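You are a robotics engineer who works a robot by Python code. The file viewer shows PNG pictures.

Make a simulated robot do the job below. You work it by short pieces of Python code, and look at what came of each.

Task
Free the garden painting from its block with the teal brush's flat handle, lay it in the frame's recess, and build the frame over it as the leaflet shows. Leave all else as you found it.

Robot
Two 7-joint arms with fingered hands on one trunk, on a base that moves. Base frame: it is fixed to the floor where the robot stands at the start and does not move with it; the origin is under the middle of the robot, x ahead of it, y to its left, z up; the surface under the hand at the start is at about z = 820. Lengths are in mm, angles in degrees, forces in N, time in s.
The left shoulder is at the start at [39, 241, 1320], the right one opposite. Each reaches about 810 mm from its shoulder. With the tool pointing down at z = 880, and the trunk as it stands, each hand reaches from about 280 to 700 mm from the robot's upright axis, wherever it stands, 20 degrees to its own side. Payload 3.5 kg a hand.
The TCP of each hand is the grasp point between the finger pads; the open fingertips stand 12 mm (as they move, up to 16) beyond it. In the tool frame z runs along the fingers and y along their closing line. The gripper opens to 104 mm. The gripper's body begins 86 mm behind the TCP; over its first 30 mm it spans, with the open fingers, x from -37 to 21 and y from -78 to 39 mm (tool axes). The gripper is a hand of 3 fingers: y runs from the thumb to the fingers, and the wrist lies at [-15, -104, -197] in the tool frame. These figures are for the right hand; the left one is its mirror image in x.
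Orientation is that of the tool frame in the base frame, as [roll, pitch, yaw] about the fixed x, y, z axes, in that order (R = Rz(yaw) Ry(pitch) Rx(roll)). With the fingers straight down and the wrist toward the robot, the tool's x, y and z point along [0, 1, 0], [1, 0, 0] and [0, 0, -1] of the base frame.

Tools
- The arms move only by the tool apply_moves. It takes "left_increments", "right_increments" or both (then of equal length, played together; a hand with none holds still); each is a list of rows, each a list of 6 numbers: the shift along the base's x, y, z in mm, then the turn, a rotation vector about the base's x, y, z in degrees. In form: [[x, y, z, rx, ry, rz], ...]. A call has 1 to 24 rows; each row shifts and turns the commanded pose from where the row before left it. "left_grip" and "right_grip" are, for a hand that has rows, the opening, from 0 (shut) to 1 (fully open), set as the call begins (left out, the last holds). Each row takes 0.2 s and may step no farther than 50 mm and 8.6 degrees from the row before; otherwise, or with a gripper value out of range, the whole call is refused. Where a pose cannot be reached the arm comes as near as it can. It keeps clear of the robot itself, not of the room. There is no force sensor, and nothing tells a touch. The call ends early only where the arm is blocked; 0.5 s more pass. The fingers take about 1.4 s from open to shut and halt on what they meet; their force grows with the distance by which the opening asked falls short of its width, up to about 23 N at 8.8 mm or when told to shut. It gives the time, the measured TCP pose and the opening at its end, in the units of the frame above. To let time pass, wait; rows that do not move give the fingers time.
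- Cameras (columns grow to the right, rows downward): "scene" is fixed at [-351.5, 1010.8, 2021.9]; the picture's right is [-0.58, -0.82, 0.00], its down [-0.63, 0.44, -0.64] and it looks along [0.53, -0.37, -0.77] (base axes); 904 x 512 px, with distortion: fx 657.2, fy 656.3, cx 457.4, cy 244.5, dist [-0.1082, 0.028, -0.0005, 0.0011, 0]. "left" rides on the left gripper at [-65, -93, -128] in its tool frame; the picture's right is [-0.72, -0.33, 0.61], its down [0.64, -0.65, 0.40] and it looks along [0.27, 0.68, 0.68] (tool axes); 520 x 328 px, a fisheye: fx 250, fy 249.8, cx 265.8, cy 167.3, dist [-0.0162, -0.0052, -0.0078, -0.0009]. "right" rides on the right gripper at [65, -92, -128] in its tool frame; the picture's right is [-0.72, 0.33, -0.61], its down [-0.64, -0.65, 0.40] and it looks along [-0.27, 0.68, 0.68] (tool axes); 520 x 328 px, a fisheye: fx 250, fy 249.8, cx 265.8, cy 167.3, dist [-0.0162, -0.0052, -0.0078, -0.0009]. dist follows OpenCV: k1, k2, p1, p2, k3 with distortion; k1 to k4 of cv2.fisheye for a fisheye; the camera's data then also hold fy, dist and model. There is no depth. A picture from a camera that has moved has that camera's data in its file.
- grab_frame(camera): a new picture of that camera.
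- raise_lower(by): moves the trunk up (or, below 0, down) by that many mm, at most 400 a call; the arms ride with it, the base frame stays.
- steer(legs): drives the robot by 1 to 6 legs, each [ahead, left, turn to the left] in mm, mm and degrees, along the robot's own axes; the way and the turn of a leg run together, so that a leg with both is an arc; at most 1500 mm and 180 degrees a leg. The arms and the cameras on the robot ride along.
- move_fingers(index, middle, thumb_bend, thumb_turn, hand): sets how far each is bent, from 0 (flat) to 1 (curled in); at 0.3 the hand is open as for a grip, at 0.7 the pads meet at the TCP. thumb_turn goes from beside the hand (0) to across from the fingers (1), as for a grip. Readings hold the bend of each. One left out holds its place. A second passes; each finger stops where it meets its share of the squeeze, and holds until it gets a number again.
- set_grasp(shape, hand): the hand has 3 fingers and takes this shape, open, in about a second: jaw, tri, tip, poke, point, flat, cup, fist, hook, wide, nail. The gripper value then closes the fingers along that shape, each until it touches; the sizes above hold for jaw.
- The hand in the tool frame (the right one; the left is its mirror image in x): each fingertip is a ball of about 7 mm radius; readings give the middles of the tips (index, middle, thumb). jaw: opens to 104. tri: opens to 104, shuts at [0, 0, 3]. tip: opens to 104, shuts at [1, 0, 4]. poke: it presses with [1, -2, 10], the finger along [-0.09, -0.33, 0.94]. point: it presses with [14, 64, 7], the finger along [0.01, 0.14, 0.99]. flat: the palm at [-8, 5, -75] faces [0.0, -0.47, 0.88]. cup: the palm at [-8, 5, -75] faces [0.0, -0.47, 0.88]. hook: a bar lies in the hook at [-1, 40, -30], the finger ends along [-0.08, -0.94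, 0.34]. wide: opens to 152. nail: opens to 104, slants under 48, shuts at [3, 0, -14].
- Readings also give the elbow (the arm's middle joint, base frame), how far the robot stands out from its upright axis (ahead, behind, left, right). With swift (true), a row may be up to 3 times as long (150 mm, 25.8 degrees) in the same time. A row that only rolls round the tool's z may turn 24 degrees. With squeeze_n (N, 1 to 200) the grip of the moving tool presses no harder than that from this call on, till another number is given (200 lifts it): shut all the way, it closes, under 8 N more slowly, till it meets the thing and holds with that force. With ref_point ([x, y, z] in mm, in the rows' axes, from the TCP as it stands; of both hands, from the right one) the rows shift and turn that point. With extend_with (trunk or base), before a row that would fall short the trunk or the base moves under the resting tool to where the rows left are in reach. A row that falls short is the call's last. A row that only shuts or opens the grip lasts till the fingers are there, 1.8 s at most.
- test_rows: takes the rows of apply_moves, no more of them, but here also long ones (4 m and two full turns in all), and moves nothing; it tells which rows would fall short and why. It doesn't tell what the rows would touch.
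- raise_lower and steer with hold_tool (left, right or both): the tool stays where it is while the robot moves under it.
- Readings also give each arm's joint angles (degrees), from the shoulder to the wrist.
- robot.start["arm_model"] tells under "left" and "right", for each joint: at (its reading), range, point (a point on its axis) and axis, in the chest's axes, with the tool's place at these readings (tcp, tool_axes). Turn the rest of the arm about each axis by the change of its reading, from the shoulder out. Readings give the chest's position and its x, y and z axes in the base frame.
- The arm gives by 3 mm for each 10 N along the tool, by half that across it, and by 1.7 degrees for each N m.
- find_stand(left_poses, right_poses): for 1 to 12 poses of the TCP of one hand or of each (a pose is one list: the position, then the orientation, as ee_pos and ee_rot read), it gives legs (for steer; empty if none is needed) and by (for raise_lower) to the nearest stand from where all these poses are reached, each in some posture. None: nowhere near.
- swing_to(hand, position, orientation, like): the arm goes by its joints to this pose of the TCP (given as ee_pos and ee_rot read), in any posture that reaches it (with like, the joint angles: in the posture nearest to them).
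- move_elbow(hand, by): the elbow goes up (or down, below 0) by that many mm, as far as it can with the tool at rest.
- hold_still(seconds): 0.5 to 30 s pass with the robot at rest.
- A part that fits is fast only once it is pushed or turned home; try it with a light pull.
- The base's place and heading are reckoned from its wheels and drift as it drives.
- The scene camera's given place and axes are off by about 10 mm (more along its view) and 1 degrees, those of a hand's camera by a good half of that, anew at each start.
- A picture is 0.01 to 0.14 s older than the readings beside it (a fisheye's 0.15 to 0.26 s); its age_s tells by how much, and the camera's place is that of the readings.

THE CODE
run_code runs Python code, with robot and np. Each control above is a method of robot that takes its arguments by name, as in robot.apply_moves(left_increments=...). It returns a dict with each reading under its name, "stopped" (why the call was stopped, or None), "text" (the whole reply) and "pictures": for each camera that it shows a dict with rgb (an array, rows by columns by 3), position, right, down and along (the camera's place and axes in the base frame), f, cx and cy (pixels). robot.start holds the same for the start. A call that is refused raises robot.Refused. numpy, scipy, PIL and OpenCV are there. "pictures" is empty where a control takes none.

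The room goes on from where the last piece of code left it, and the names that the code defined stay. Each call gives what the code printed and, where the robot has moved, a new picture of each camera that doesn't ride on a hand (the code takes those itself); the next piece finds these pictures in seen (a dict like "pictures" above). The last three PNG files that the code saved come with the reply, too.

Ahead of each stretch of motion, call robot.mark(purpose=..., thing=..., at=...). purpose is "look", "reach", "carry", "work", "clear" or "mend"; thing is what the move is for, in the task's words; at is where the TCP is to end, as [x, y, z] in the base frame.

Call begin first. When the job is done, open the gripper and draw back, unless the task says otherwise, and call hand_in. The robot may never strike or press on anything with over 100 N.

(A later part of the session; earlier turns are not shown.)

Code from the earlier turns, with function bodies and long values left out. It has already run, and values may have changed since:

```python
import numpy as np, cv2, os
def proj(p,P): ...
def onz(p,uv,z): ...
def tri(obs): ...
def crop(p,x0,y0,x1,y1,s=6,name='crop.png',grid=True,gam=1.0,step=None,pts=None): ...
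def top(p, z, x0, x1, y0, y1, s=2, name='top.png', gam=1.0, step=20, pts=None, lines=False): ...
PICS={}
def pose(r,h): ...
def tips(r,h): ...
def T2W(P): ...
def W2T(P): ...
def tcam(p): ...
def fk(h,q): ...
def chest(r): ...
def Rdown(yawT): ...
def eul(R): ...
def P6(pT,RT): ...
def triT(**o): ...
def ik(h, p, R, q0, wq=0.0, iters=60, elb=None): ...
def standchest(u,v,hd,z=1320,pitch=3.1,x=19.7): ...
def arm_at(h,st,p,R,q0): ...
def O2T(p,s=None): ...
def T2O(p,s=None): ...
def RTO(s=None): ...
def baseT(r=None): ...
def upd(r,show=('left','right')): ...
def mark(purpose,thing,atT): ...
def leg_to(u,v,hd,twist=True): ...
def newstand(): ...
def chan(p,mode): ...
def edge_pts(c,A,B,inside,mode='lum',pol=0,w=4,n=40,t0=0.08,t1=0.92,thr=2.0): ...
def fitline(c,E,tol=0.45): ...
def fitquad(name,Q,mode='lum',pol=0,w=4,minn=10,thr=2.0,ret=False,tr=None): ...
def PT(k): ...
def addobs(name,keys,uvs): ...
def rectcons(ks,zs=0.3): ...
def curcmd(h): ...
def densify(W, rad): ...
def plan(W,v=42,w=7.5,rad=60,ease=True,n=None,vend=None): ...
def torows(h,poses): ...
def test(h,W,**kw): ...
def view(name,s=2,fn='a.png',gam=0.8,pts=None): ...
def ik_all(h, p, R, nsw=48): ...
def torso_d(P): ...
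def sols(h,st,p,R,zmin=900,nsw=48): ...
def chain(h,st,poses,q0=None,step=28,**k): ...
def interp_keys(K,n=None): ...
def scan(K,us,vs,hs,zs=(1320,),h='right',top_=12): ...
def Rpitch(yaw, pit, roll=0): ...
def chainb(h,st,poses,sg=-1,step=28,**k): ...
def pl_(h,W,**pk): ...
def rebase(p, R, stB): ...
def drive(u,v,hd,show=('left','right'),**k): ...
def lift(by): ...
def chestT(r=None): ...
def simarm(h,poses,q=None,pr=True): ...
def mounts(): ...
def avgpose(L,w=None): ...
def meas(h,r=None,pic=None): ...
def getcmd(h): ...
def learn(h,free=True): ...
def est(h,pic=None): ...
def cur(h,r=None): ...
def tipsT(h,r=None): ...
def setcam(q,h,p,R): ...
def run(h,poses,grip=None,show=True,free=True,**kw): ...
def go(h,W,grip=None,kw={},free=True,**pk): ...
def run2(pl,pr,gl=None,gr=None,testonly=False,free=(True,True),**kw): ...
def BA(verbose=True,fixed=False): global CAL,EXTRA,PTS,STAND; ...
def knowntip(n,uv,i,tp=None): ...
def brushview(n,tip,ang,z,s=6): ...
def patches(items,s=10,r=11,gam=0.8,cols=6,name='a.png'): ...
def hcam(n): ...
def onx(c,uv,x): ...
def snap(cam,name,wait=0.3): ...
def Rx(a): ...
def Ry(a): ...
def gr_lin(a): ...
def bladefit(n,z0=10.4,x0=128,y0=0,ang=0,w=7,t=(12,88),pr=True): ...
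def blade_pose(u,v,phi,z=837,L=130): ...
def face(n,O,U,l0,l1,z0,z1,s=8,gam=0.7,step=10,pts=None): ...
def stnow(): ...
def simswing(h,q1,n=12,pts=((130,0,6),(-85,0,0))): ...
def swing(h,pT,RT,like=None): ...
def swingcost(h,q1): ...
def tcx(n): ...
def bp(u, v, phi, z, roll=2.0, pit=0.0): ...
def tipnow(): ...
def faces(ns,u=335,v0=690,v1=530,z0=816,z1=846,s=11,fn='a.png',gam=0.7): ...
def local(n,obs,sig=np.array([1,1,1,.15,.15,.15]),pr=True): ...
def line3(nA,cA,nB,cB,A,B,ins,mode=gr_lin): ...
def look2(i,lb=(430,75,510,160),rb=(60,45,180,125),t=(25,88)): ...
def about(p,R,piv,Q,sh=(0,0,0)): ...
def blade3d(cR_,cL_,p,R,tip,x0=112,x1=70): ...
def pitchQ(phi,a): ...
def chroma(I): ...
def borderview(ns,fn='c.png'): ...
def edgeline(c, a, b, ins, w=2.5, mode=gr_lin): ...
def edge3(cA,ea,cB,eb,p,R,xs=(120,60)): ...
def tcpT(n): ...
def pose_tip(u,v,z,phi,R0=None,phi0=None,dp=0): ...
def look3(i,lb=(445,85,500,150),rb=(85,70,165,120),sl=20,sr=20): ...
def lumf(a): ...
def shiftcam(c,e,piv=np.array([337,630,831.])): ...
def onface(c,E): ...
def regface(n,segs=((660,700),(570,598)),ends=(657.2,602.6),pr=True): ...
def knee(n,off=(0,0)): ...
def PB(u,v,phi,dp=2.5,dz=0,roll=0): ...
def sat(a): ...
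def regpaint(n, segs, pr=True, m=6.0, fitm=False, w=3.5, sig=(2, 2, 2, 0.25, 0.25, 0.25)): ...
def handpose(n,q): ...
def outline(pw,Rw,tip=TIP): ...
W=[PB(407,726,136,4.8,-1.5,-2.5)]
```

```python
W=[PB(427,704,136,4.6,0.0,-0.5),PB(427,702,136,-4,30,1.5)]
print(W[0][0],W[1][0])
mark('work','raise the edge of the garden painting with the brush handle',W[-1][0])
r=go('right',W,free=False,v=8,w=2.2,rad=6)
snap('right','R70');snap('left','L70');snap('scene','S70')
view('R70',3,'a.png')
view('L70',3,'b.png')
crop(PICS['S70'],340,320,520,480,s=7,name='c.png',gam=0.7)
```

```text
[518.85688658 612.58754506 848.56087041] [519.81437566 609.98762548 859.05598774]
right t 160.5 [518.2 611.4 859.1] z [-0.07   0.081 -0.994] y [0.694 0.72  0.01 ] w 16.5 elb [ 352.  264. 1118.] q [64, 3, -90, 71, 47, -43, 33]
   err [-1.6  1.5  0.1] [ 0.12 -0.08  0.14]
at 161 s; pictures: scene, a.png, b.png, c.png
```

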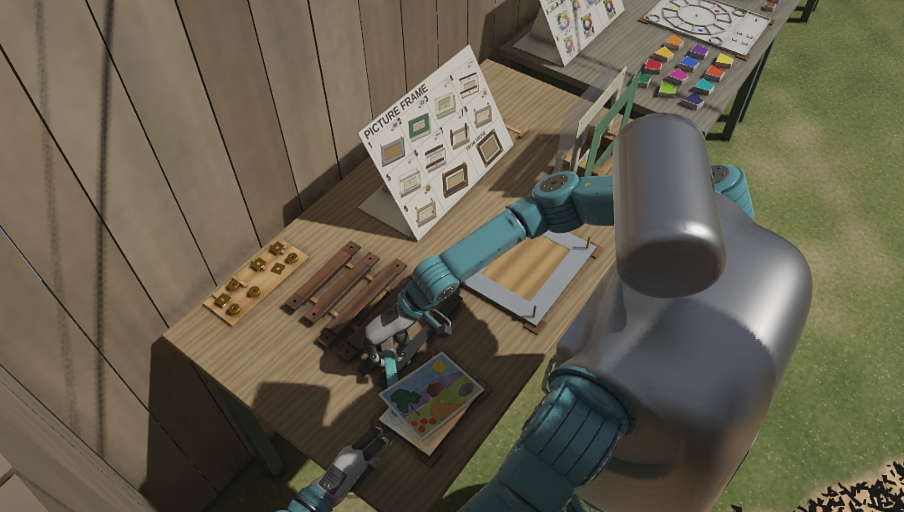

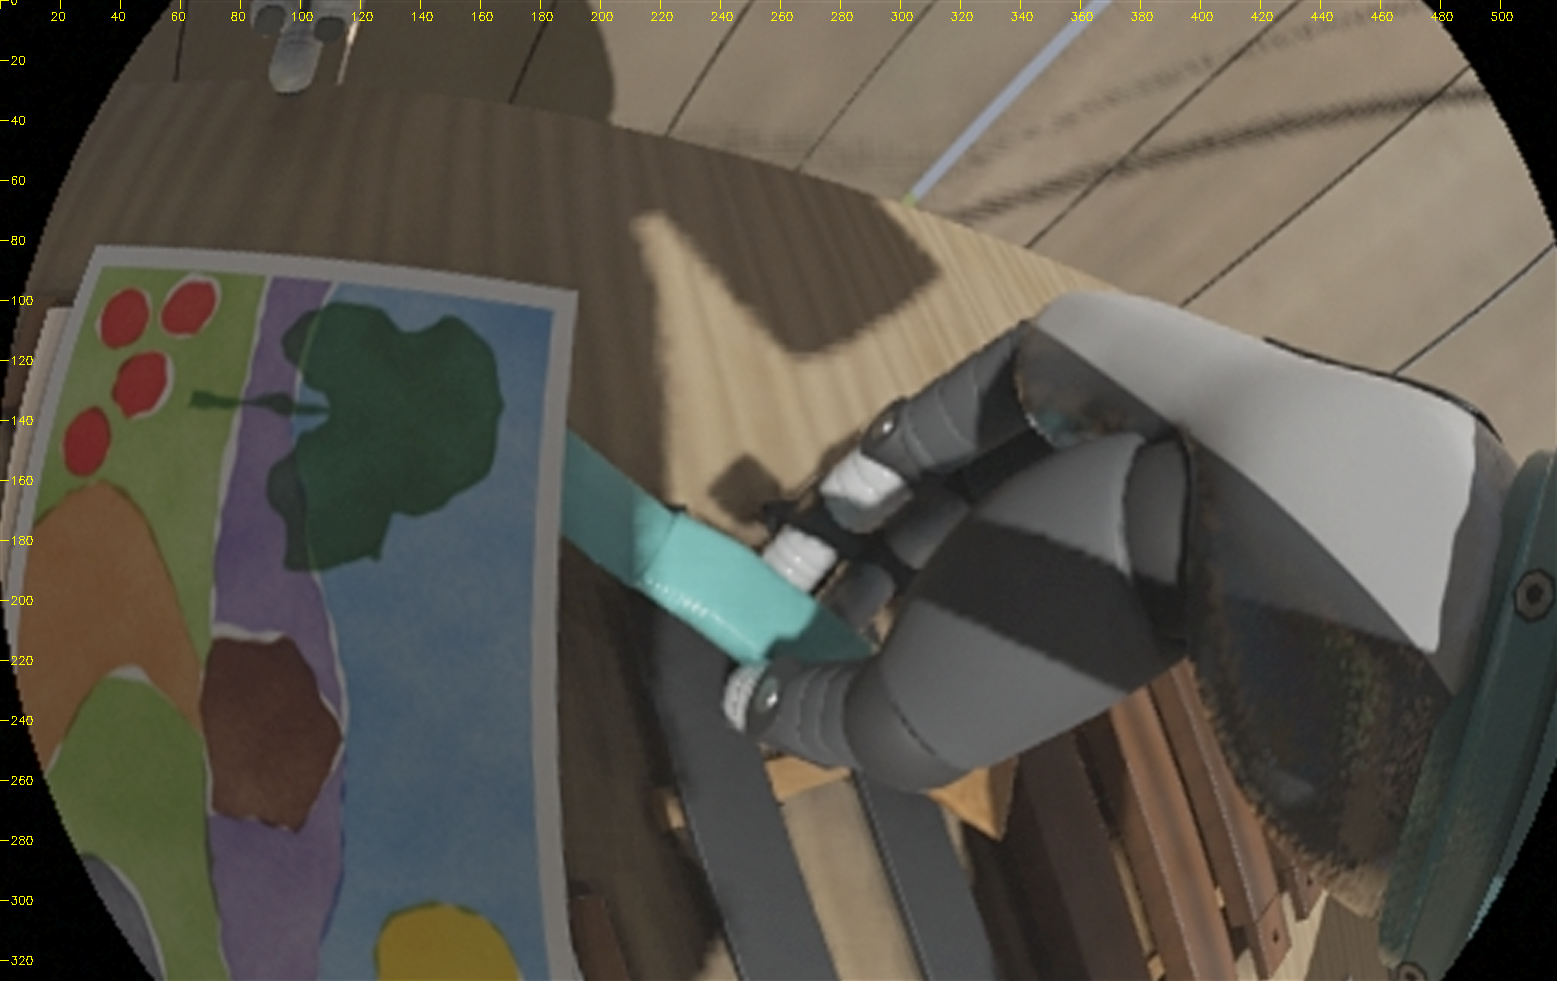

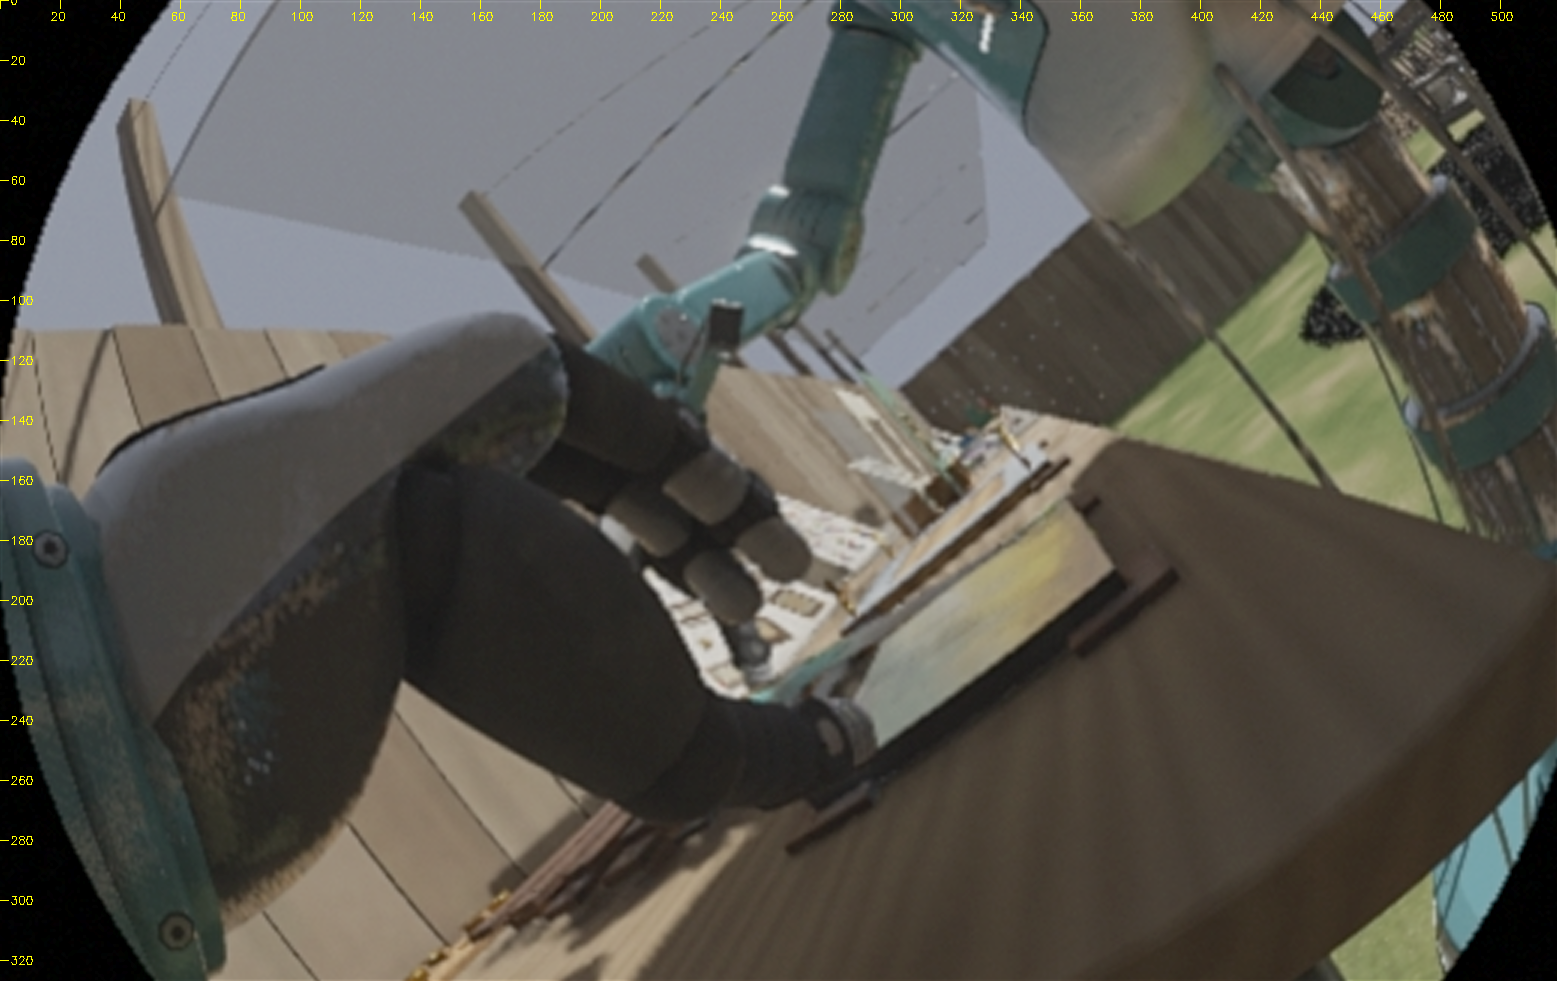

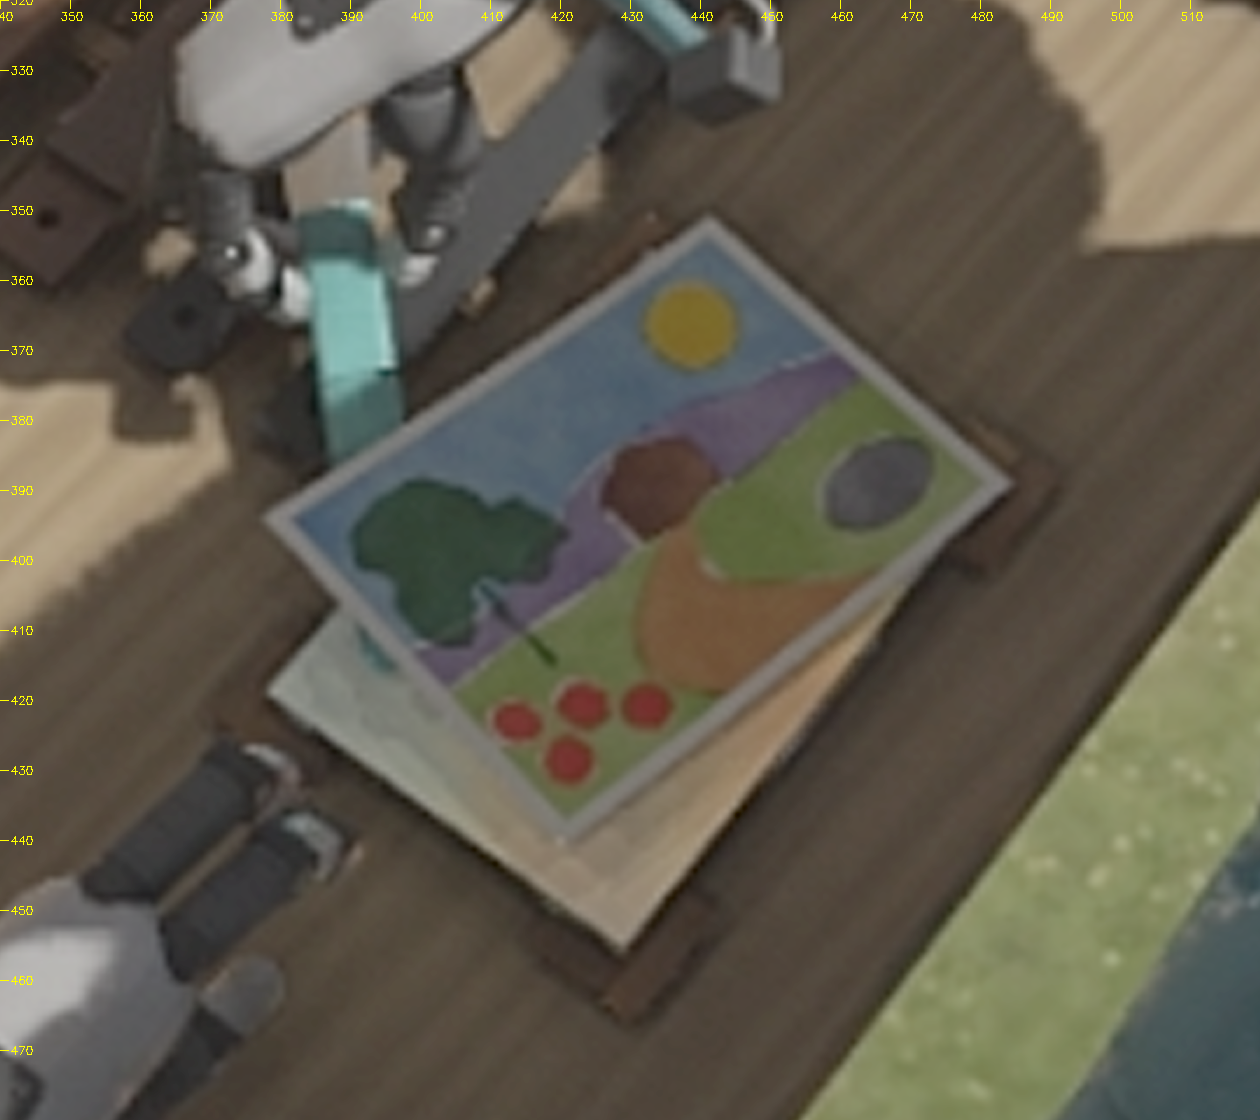

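```python
patches([('R70','FL',(32.3,82)),('R70','BL',(192.3,97)),('S70','FL',(421,440.5)),('S70','BL',(377.7,393.5)),('S70','FR',(484.7,389)),('S70','BR',(441.3,350.7))])
for k,a,b in (('FL',(32.3,82),(421,440.5)),('BL',(192.3,97),(377.7,393.5))):
    print(k,tri([(tcam('R70'),a),(tcam('S70'),b)]))
print(onz(tcam('S70'),(484.7,389),832),onz(tcam('S70'),(441.3,350.7),833))
print('pad',onz(tcam('S70'),(378,418.7),831.3),onz(tcam('S70'),(429,456),831.3))
```

```text
FL (array([358.01884414, 713.11022219, 860.21723222]), [array([-0.4,  0.2]), array([-0.2, -0. ])])
BL (array([478.99775092, 690.66193108, 873.08896754]), [array([ 1.2, -0.2]), array([0.3, 0.3])])
[[329.99253821 543.44059196 832.        ]] [[452.85067918 523.80751719 833.        ]]
pad [[461.45814637 718.00254704 831.3       ]] [[335.34839215 719.64069606 831.3       ]]
at 161 s; pictures: a.png
```

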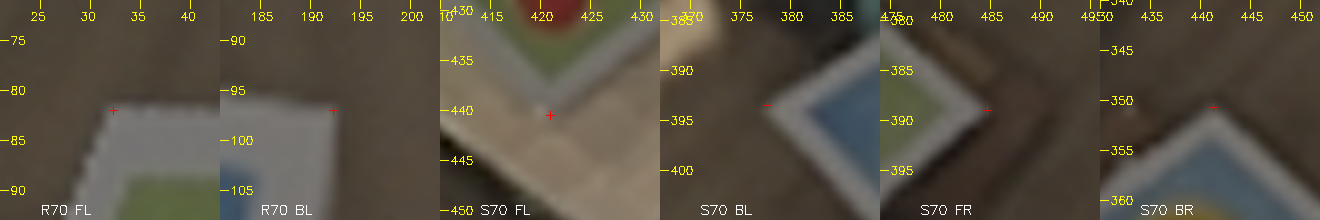

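```python
FLc=np.array([358,713.1,860.2]);BLc=np.array([479,690.7,873.1]);FRc=np.array([330,543.4,832]);BRc=np.array([452.9,523.8,833])
print(np.linalg.norm(BLc-FLc),np.linalg.norm(FLc-FRc),np.linalg.norm(BLc-BRc),np.linalg.norm(BRc-FRc))
print(tipsT('left')); p,R=cur('left'); print((np.array(tipsT('left'))-p)@R)
top(tcam('R68'),834,370,470,690,740,s=14,name='a.png',gam=0.6,step=5)
crop(PICS['R70'],20,60,220,130,s=9,name='b.png',gam=0.6)
crop(PICS['L70'],230,150,400,300,s=9,name='c.png',gam=0.6,pts=proj(tcam('L70'),np.array([FLc,BLc,FRc,BRc,(FLc+BLc)/2])))
```

```text
123.73023074414756 174.2909349335186 173.62266557105968 124.45710104288946
[[394.84165862 761.28074645 896.40379305]
 [411.24114642 761.22016776 896.15253619]
 [399.68173992 793.0745528  859.22601083]]
[[ -5.6  23.7   3.7]
 [ 10.8  23.6   3.9]
 [ -0.6 -25.2   3.2]]
at 161 s; pictures: a.png, b.png, c.png
```

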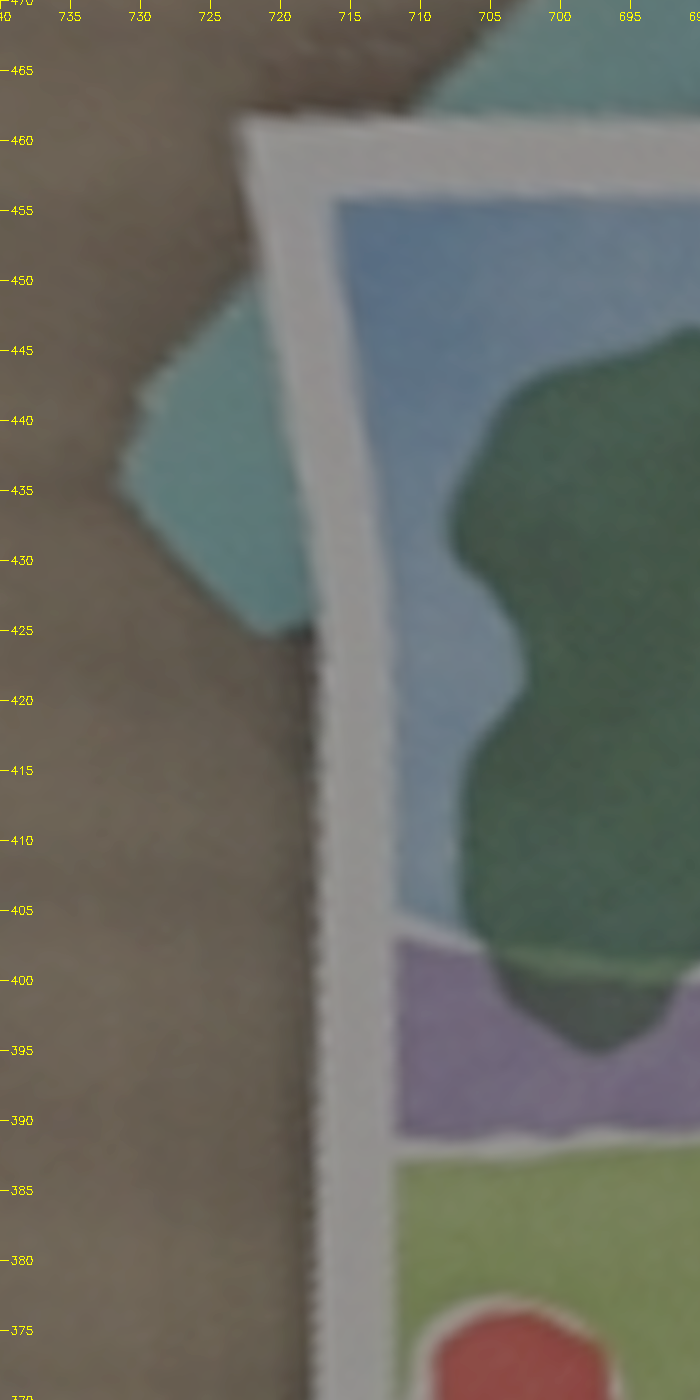

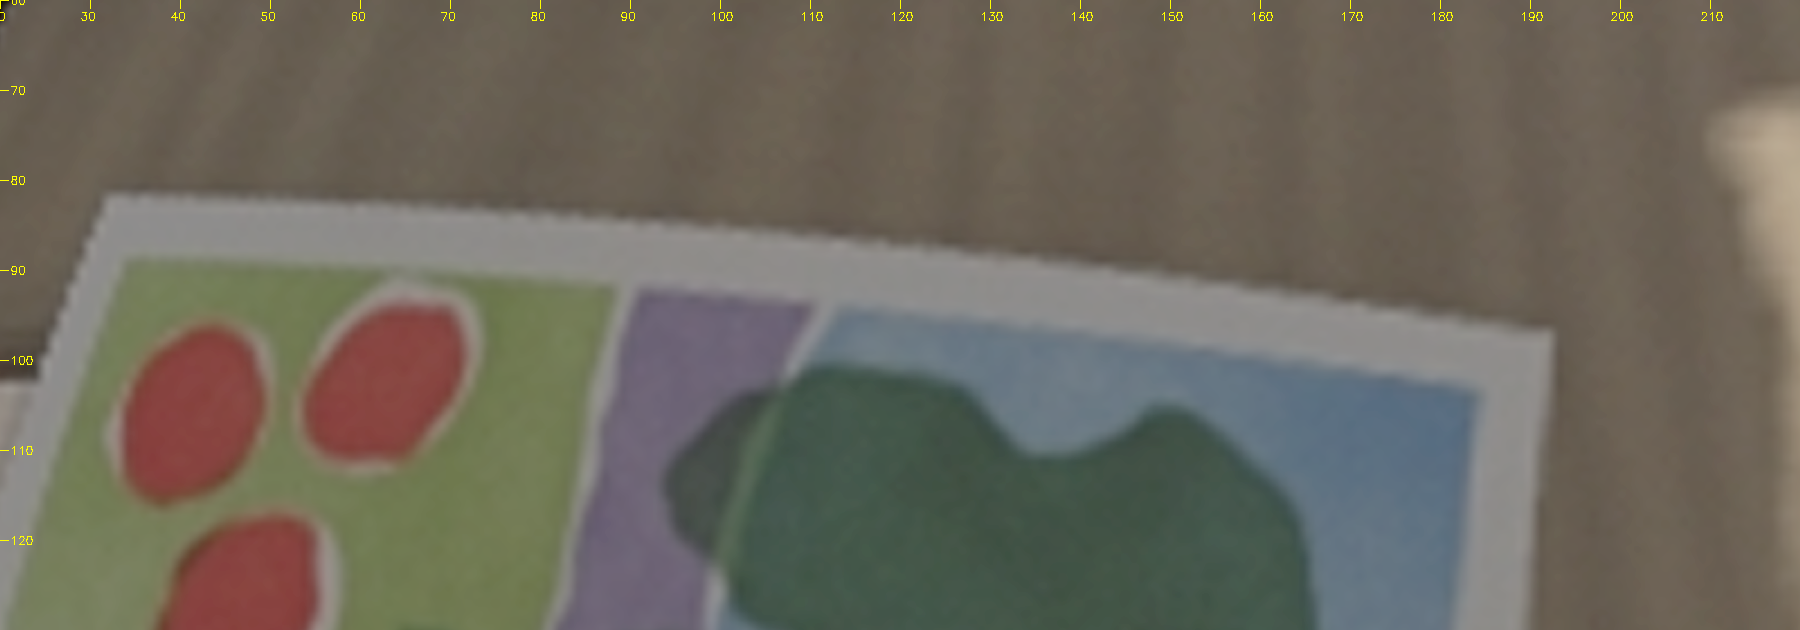

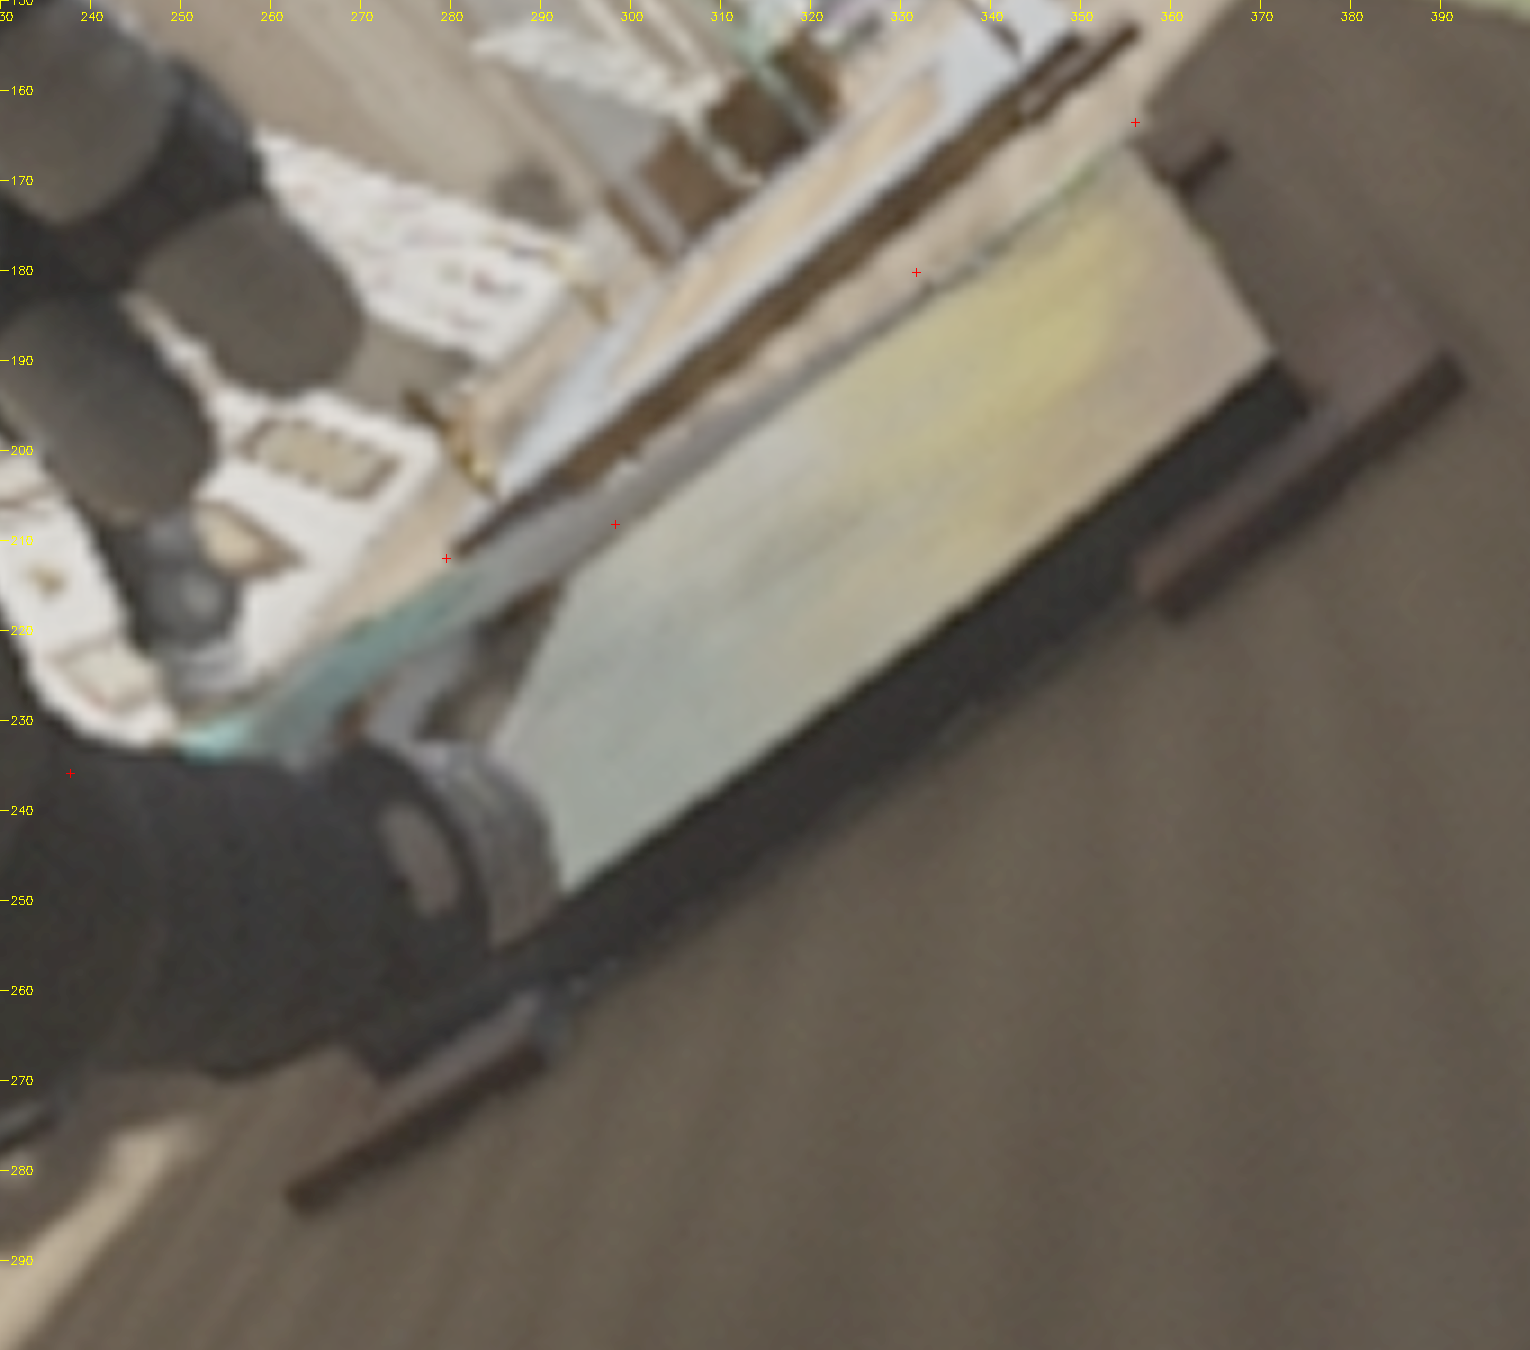

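```python
ex=(BLc-FLc)/np.linalg.norm(BLc-FLc); ey=((FRc+BRc)-(FLc+BLc)); ey/=np.linalg.norm(ey)
print(ex,ey)
Rp=Rpitch(-99.5,56,0); print(Rp.round(3))
Rp=Rpitch(-99.5,56,3); print(Rp.round(3))
E0=FLc+46*ex; Pp=E0+8.5*ey+np.array([0,0,1.5]); print(E0,Pp)
for nm,t in (('cam',[-65,-93,-128]),('wrist',[15,-104,-197]),('thumb',[0,-25,3]),('idx',[-6,23.7,3.7]),('mid',[11,23.7,3.7]),('body',[0,-78,-86])):
    print(nm,(Pp+Rp@np.array(t)).round(1))
print('blade seen',onz(tcam('S70'),(394,416),861),onz(tcam('S70'),(391.5,410),861),onz(tcam('S70'),(396.5,415.5),861))
W=[(Pp+np.array([4,35,3]),Rp),(Pp,Rp),(Pp+np.array([0,-10,100]),Rpitch(-95,72)),(np.array([437,420,965]),Rpitch(-90,72)),(np.array([437,300,900]),Rpitch(-90,60)),(np.array([437,298,849]),Rpitch(-90,52))]
o=simarm('left',pl_('left',W))
test('left',W)
```

```text
[ 0.977934   -0.18103902  0.10425908] [-0.1555965  -0.96809206 -0.19643698]
[[ 0.986 -0.092 -0.137]
 [-0.165 -0.552 -0.818]
 [ 0.     0.829 -0.559]]
[[ 0.985 -0.135 -0.108]
 [-0.165 -0.544 -0.822]
 [ 0.052  0.828 -0.558]]
[402.9849642  704.77220498 864.99591767] [401.66239398 696.54342244 864.82620333]
cam [364.  863.2 855.9]
wrist [451.8 912.7 889.5]
thumb [404.7 707.7 842.5]
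idx [392.2 681.6 882.1]
mid [408.9 678.8 883. ]
body [421.5 809.7 848.3]
blade seen [[429.18655958 704.48869126 861.        ]] [[440.92323945 697.66630197 861.        ]] [[425.99853052 700.87443439 861.        ]]
[402. 765. 877.] q [  20.   36.  -12.   52.  123. -105. -114.] e 0.0 elb [ 189.  906. 1041.] wr [427. 983. 917.]
[405. 737. 870.] q [  27.   30.  -17.   42.  121. -111. -120.] e 0.2 elb [ 222.  881. 1040.] wr [451. 954. 896.]
[402. 701. 869.] q [  24.   28.  -17.   49.  121. -106. -117.] e 0.1 elb [ 211.  871. 1028.] wr [452. 917. 894.]
[402. 693. 902.] q [  21.   28.  -14.   56.  127. -106. -111.] e 0.0 elb [ 197.  872. 1023.] wr [446. 912. 903.]
[402. 685. 941.] q [  17.   28.  -10.   63.  133. -104. -104.] e 0.0 elb [ 181.  872. 1017.] wr [440. 904. 916.]
[406. 654. 963.] q [  14.   25.  -10.   70.  135.  -98. -100.] e 0.0 elb [ 171.  860. 1008.] wr [438. 872. 925.]
[411. 615. 965.] q [  14.   22.  -11.   74.  132.  -92. -100.] e 0.0 elb [ 170.  843. 1000.] wr [440. 833. 927.]
[416. 575. 965.] q [  14.   18.  -14.   75.  130.  -88. -100.] e 0.0 elb [172. 823. 994.] wr [442. 794. 927.]
[422. 536. 965.] q [  15.   14.  -16.   76.  127.  -83. -100.] e 0.0 elb [176. 803. 990.] wr [445. 755. 927.]
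[427. 497. 965.] q [  16.   10.  -18.   75.  124.  -79. -101.] e 0.0 elb [182. 781. 987.] wr [447. 716. 927.]
[432. 457. 964.] q [  17.    6.  -21.   73.  122.  -76. -102.] e 0.0 elb [188. 757. 986.] wr [449. 677. 926.]
[435. 418. 957.] q [  19.    2.  -23.   70.  119.  -73. -104.] e 0.0 elb [195. 734. 988.] wr [450. 639. 922.]
[437. 381. 943.] q [  21.   -2.  -26.   65.  115.  -69. -106.] e 0.0 elb [205. 713. 992.] wr [452. 603. 920.]
[437. 346. 925.] q [  23.   -6.  -28.   59.  112.  -66. -108.] e 0.0 elb [215. 692. 999.] wr [452. 569. 915.]
[437. 312. 905.] q [  26.  -10.  -30.   51.  110.  -63. -111.] e 0.1 elb [ 227.  668. 1009.] wr [452. 535. 910.]
[437. 299. 869.] q [  29.  -13.  -31.   42.  107.  -61. -115.] e 0.2 elb [ 240.  654. 1020.] wr [452. 520. 896.]
[437. 298. 849.] q [  31.  -14.  -31.   37.  106.  -60. -117.] e 0.1 elb [ 246.  648. 1026.] wr [452. 518. 888.]
17 rows: left hand would fall short: row 10, 11, 12, 13, 14, 15 (row 10: the arm would meet the other arm; short by 25.0 mm and 0.0 degrees; another posture of the arm reaches the last pose; with extend_with the robot looks for a place from which the rows are in reach)
left fingertips at the last pose, as now bent (base frame): [[295.0, 400.0, 865.0], [310.0, 406.0, 865.0], [289.0, 431.0, 827.0]]
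at 161 s; pictures: scene
```

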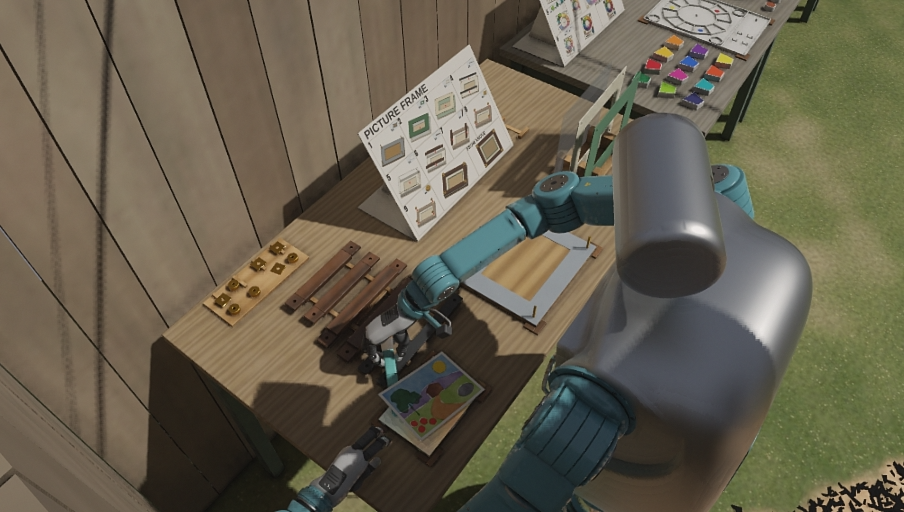

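```python
Pp=E0+11*ey+np.array([0,0,2.5]); print(Pp)
W=[(Pp+np.array([5,36,2]),Rp),(Pp,Rp)]
mark('reach','garden painting',Pp)
r=go('left',W,v=20,vend=7,rad=25)
snap('right','R71');snap('left','L71');snap('scene','S71')
crop(PICS['R71'],10,20,230,170,s=8,name='a.png',gam=0.7)
crop(PICS['L71'],170,100,420,320,s=6,name='b.png',gam=0.6)
crop(PICS['S71'],340,320,520,480,s=7,name='c.png',gam=0.7)
print(tipsT('left'))
```

```text
[401.27340274 694.12319228 865.33511088]
left t 162.4 [401.7 695.1 864.8] z [-0.107 -0.822 -0.56 ] y [-0.136 -0.546  0.827] w 32.9 elb [ 211.  865. 1029.] q [24, 27, -16, 49, 119, -106, -117]
   err [ 0.7  1.3 -0.7] [ 0.14 -0.1   0.03]
[[392.60034844 680.0055624  882.06997536]
 [408.74554987 677.19816059 882.74892007]
 [404.22255856 706.28355712 842.18449899]]
at 162 s; pictures: scene, a.png, b.png, c.png
```

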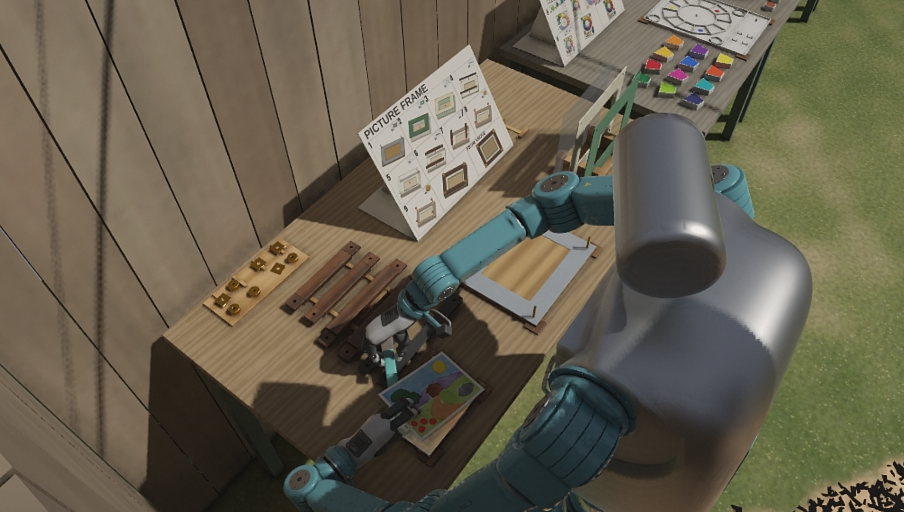

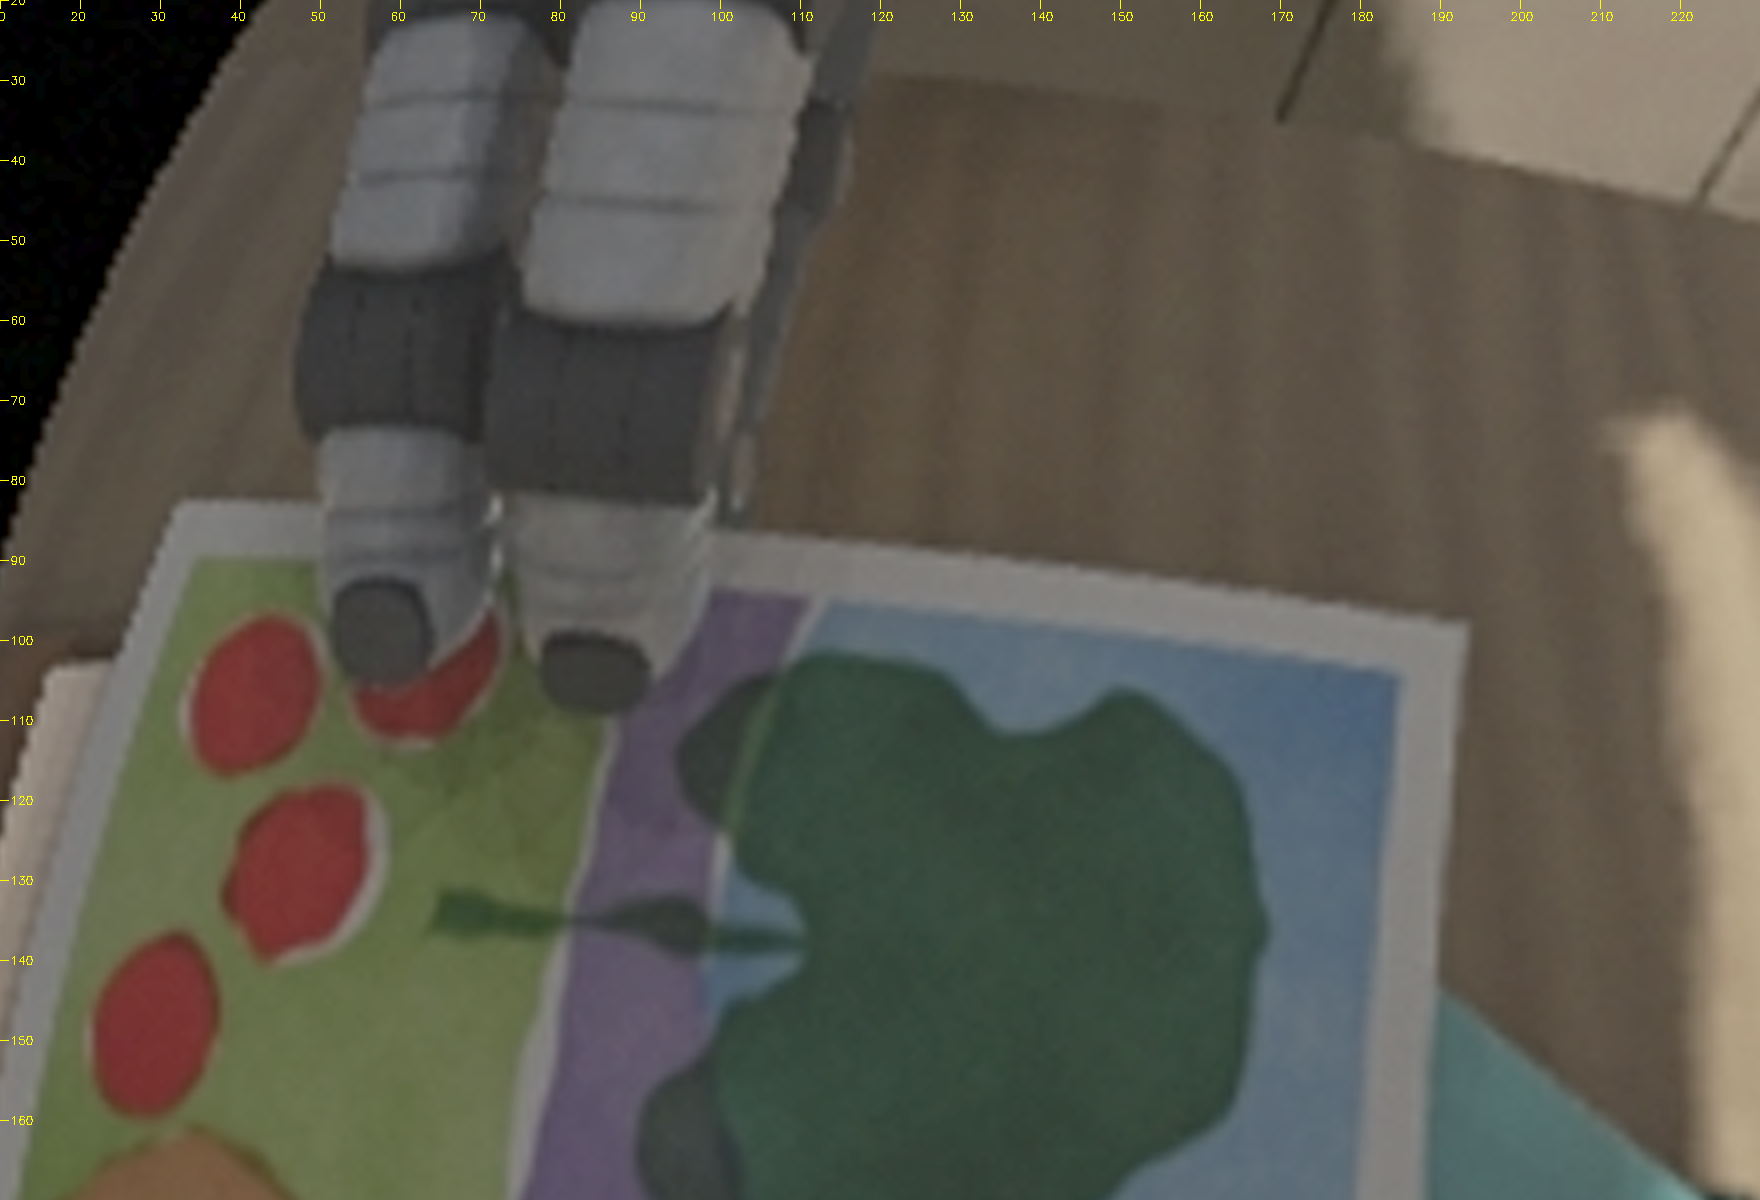

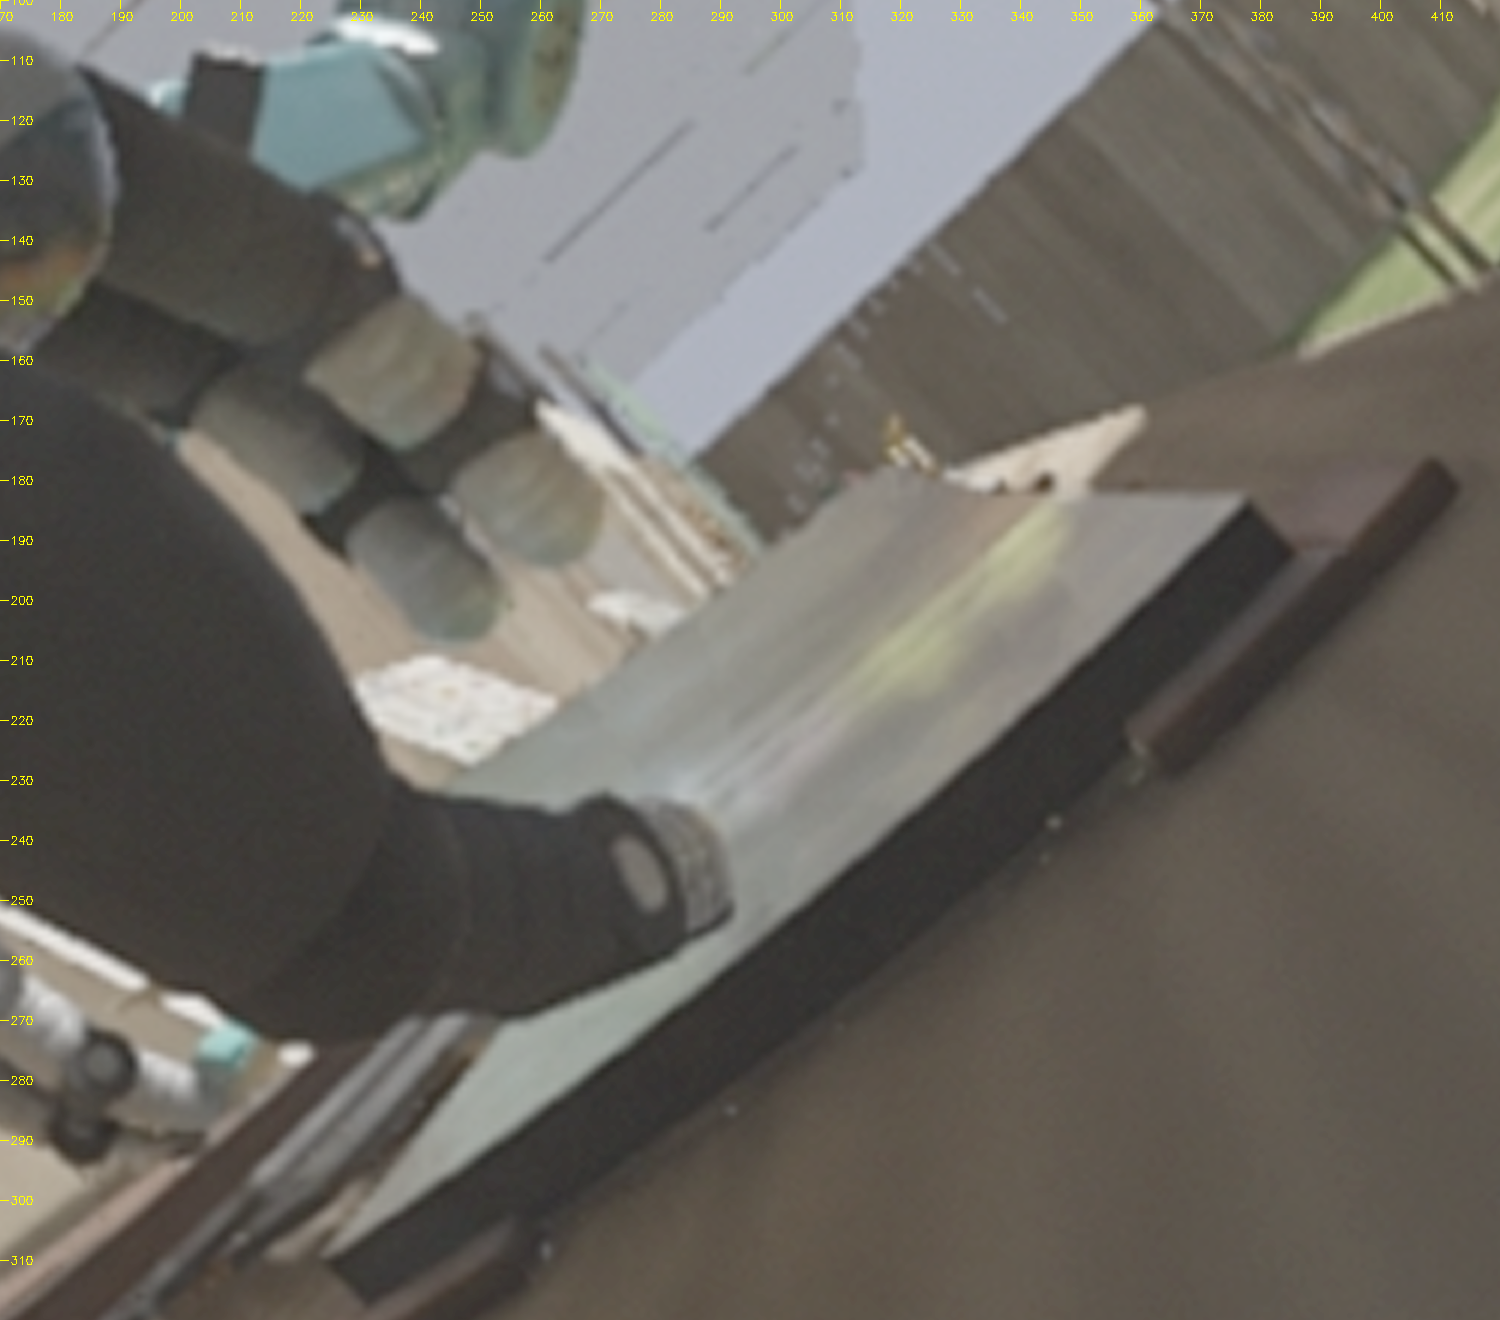

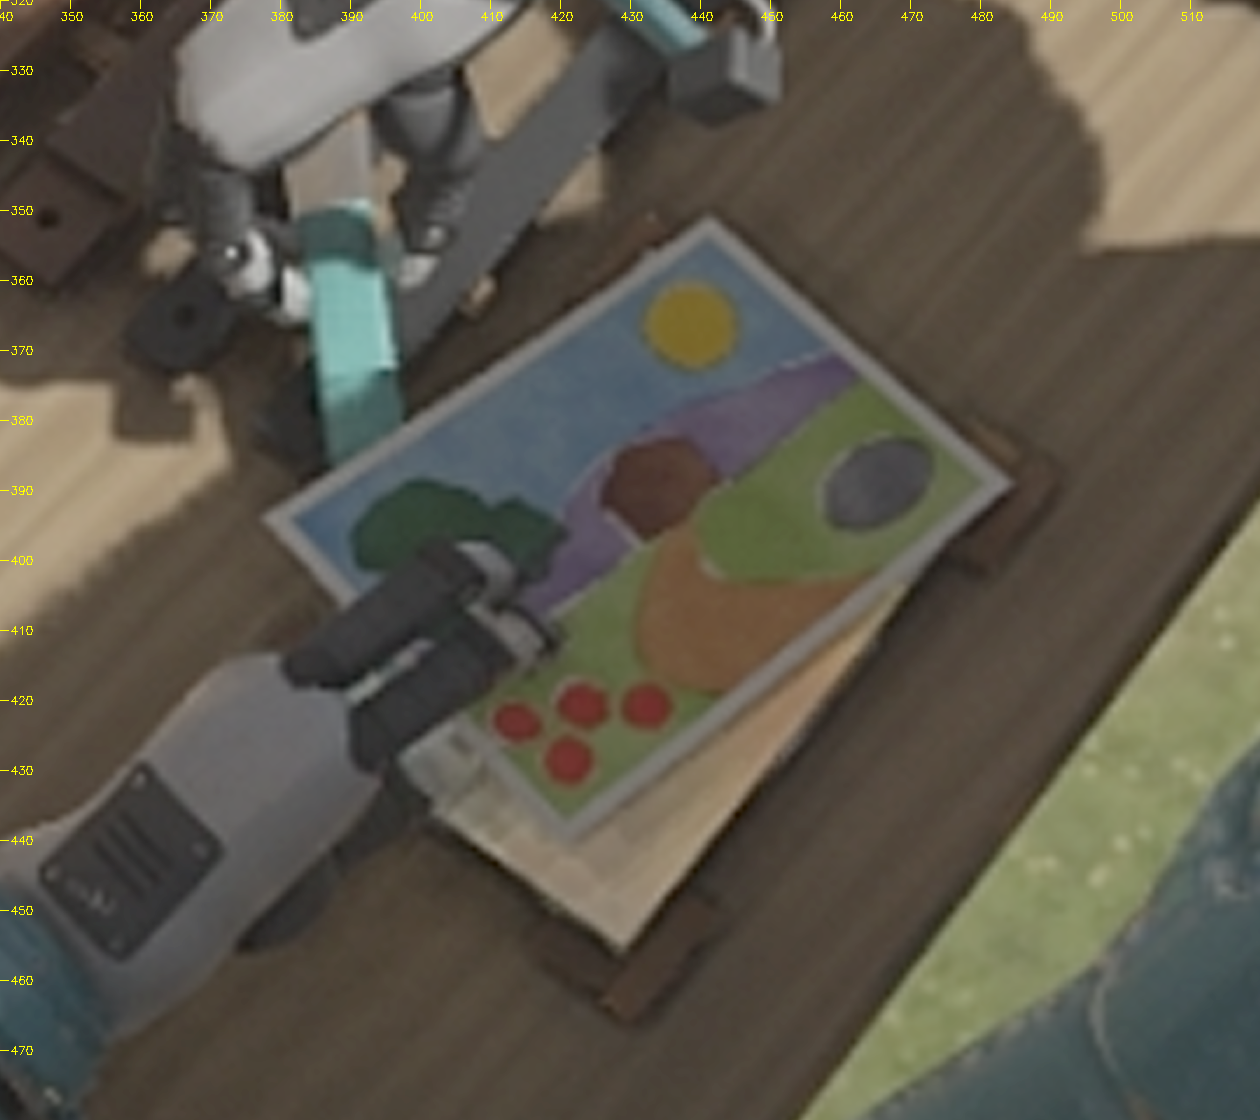

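```python
mark('reach','garden painting',Pp)
p,R=curcmd('left')
r=run('left',[(p,R)],grip=0,free=False,squeeze_n=6)
snap('right','R72');snap('left','L72');snap('scene','S72')
view('R72',3,'a.png')
crop(PICS['L72'],170,100,420,320,s=6,name='b.png',gam=0.6)
crop(PICS['S72'],340,320,520,480,s=7,name='c.png',gam=0.7)
print(tipsT('left'),r['right_grip_width']); print(r['text'][-600:])
```

```text
left t 164.3 [402.  694.8 865.4] z [-0.107 -0.821 -0.561] y [-0.135 -0.547  0.826] w 0.0 elb [ 210.  862. 1024.] q [24, 27, -16, 48, 119, -106, -117]
   err [0.5 0.2 0.3] [0.11 0.01 0.06]
[[394.96767154 688.70656027 865.80925699]
 [411.89068033 687.1698938  865.37287459]
 [402.02455741 695.06823955 856.04250735]] 16.5
_rot: [179.4, -6.1, 156.7]
right_grip_width: 16.5
right_shape: jaw
right_bend: [0.63, 0.63, 0.64, 1.0]
right_fingertips: [[6.8, 14.9, 4.0], [-11.6, 16.6, 4.6], [0.1, -17.0, 2.7]]
right_joint angles: [63.8, 3.4, -89.5, 70.7, 46.8, -43.0, 33.2]
right_elbow: [226.1, 357.3, 1117.8]
left joints allow a turn about the tool's z of: [60.0, -100.0]
trunk travel left (down, up): [-369.0, 385.0]
robot x, y, heading: [-144.8, 465.7, 20.6]
stands out: [527.0, 240.0, 459.0, 300.0]
chest position: [-114.8, 476.9, 1275.4]
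chest axes: [[0.9344, 0.3474, -0.0789], [-0.3485, 0.9373, 0.0], [0.074, 0.0275, 0.9969]]
at 164 s; pictures: scene, a.png, b.png, c.png
```

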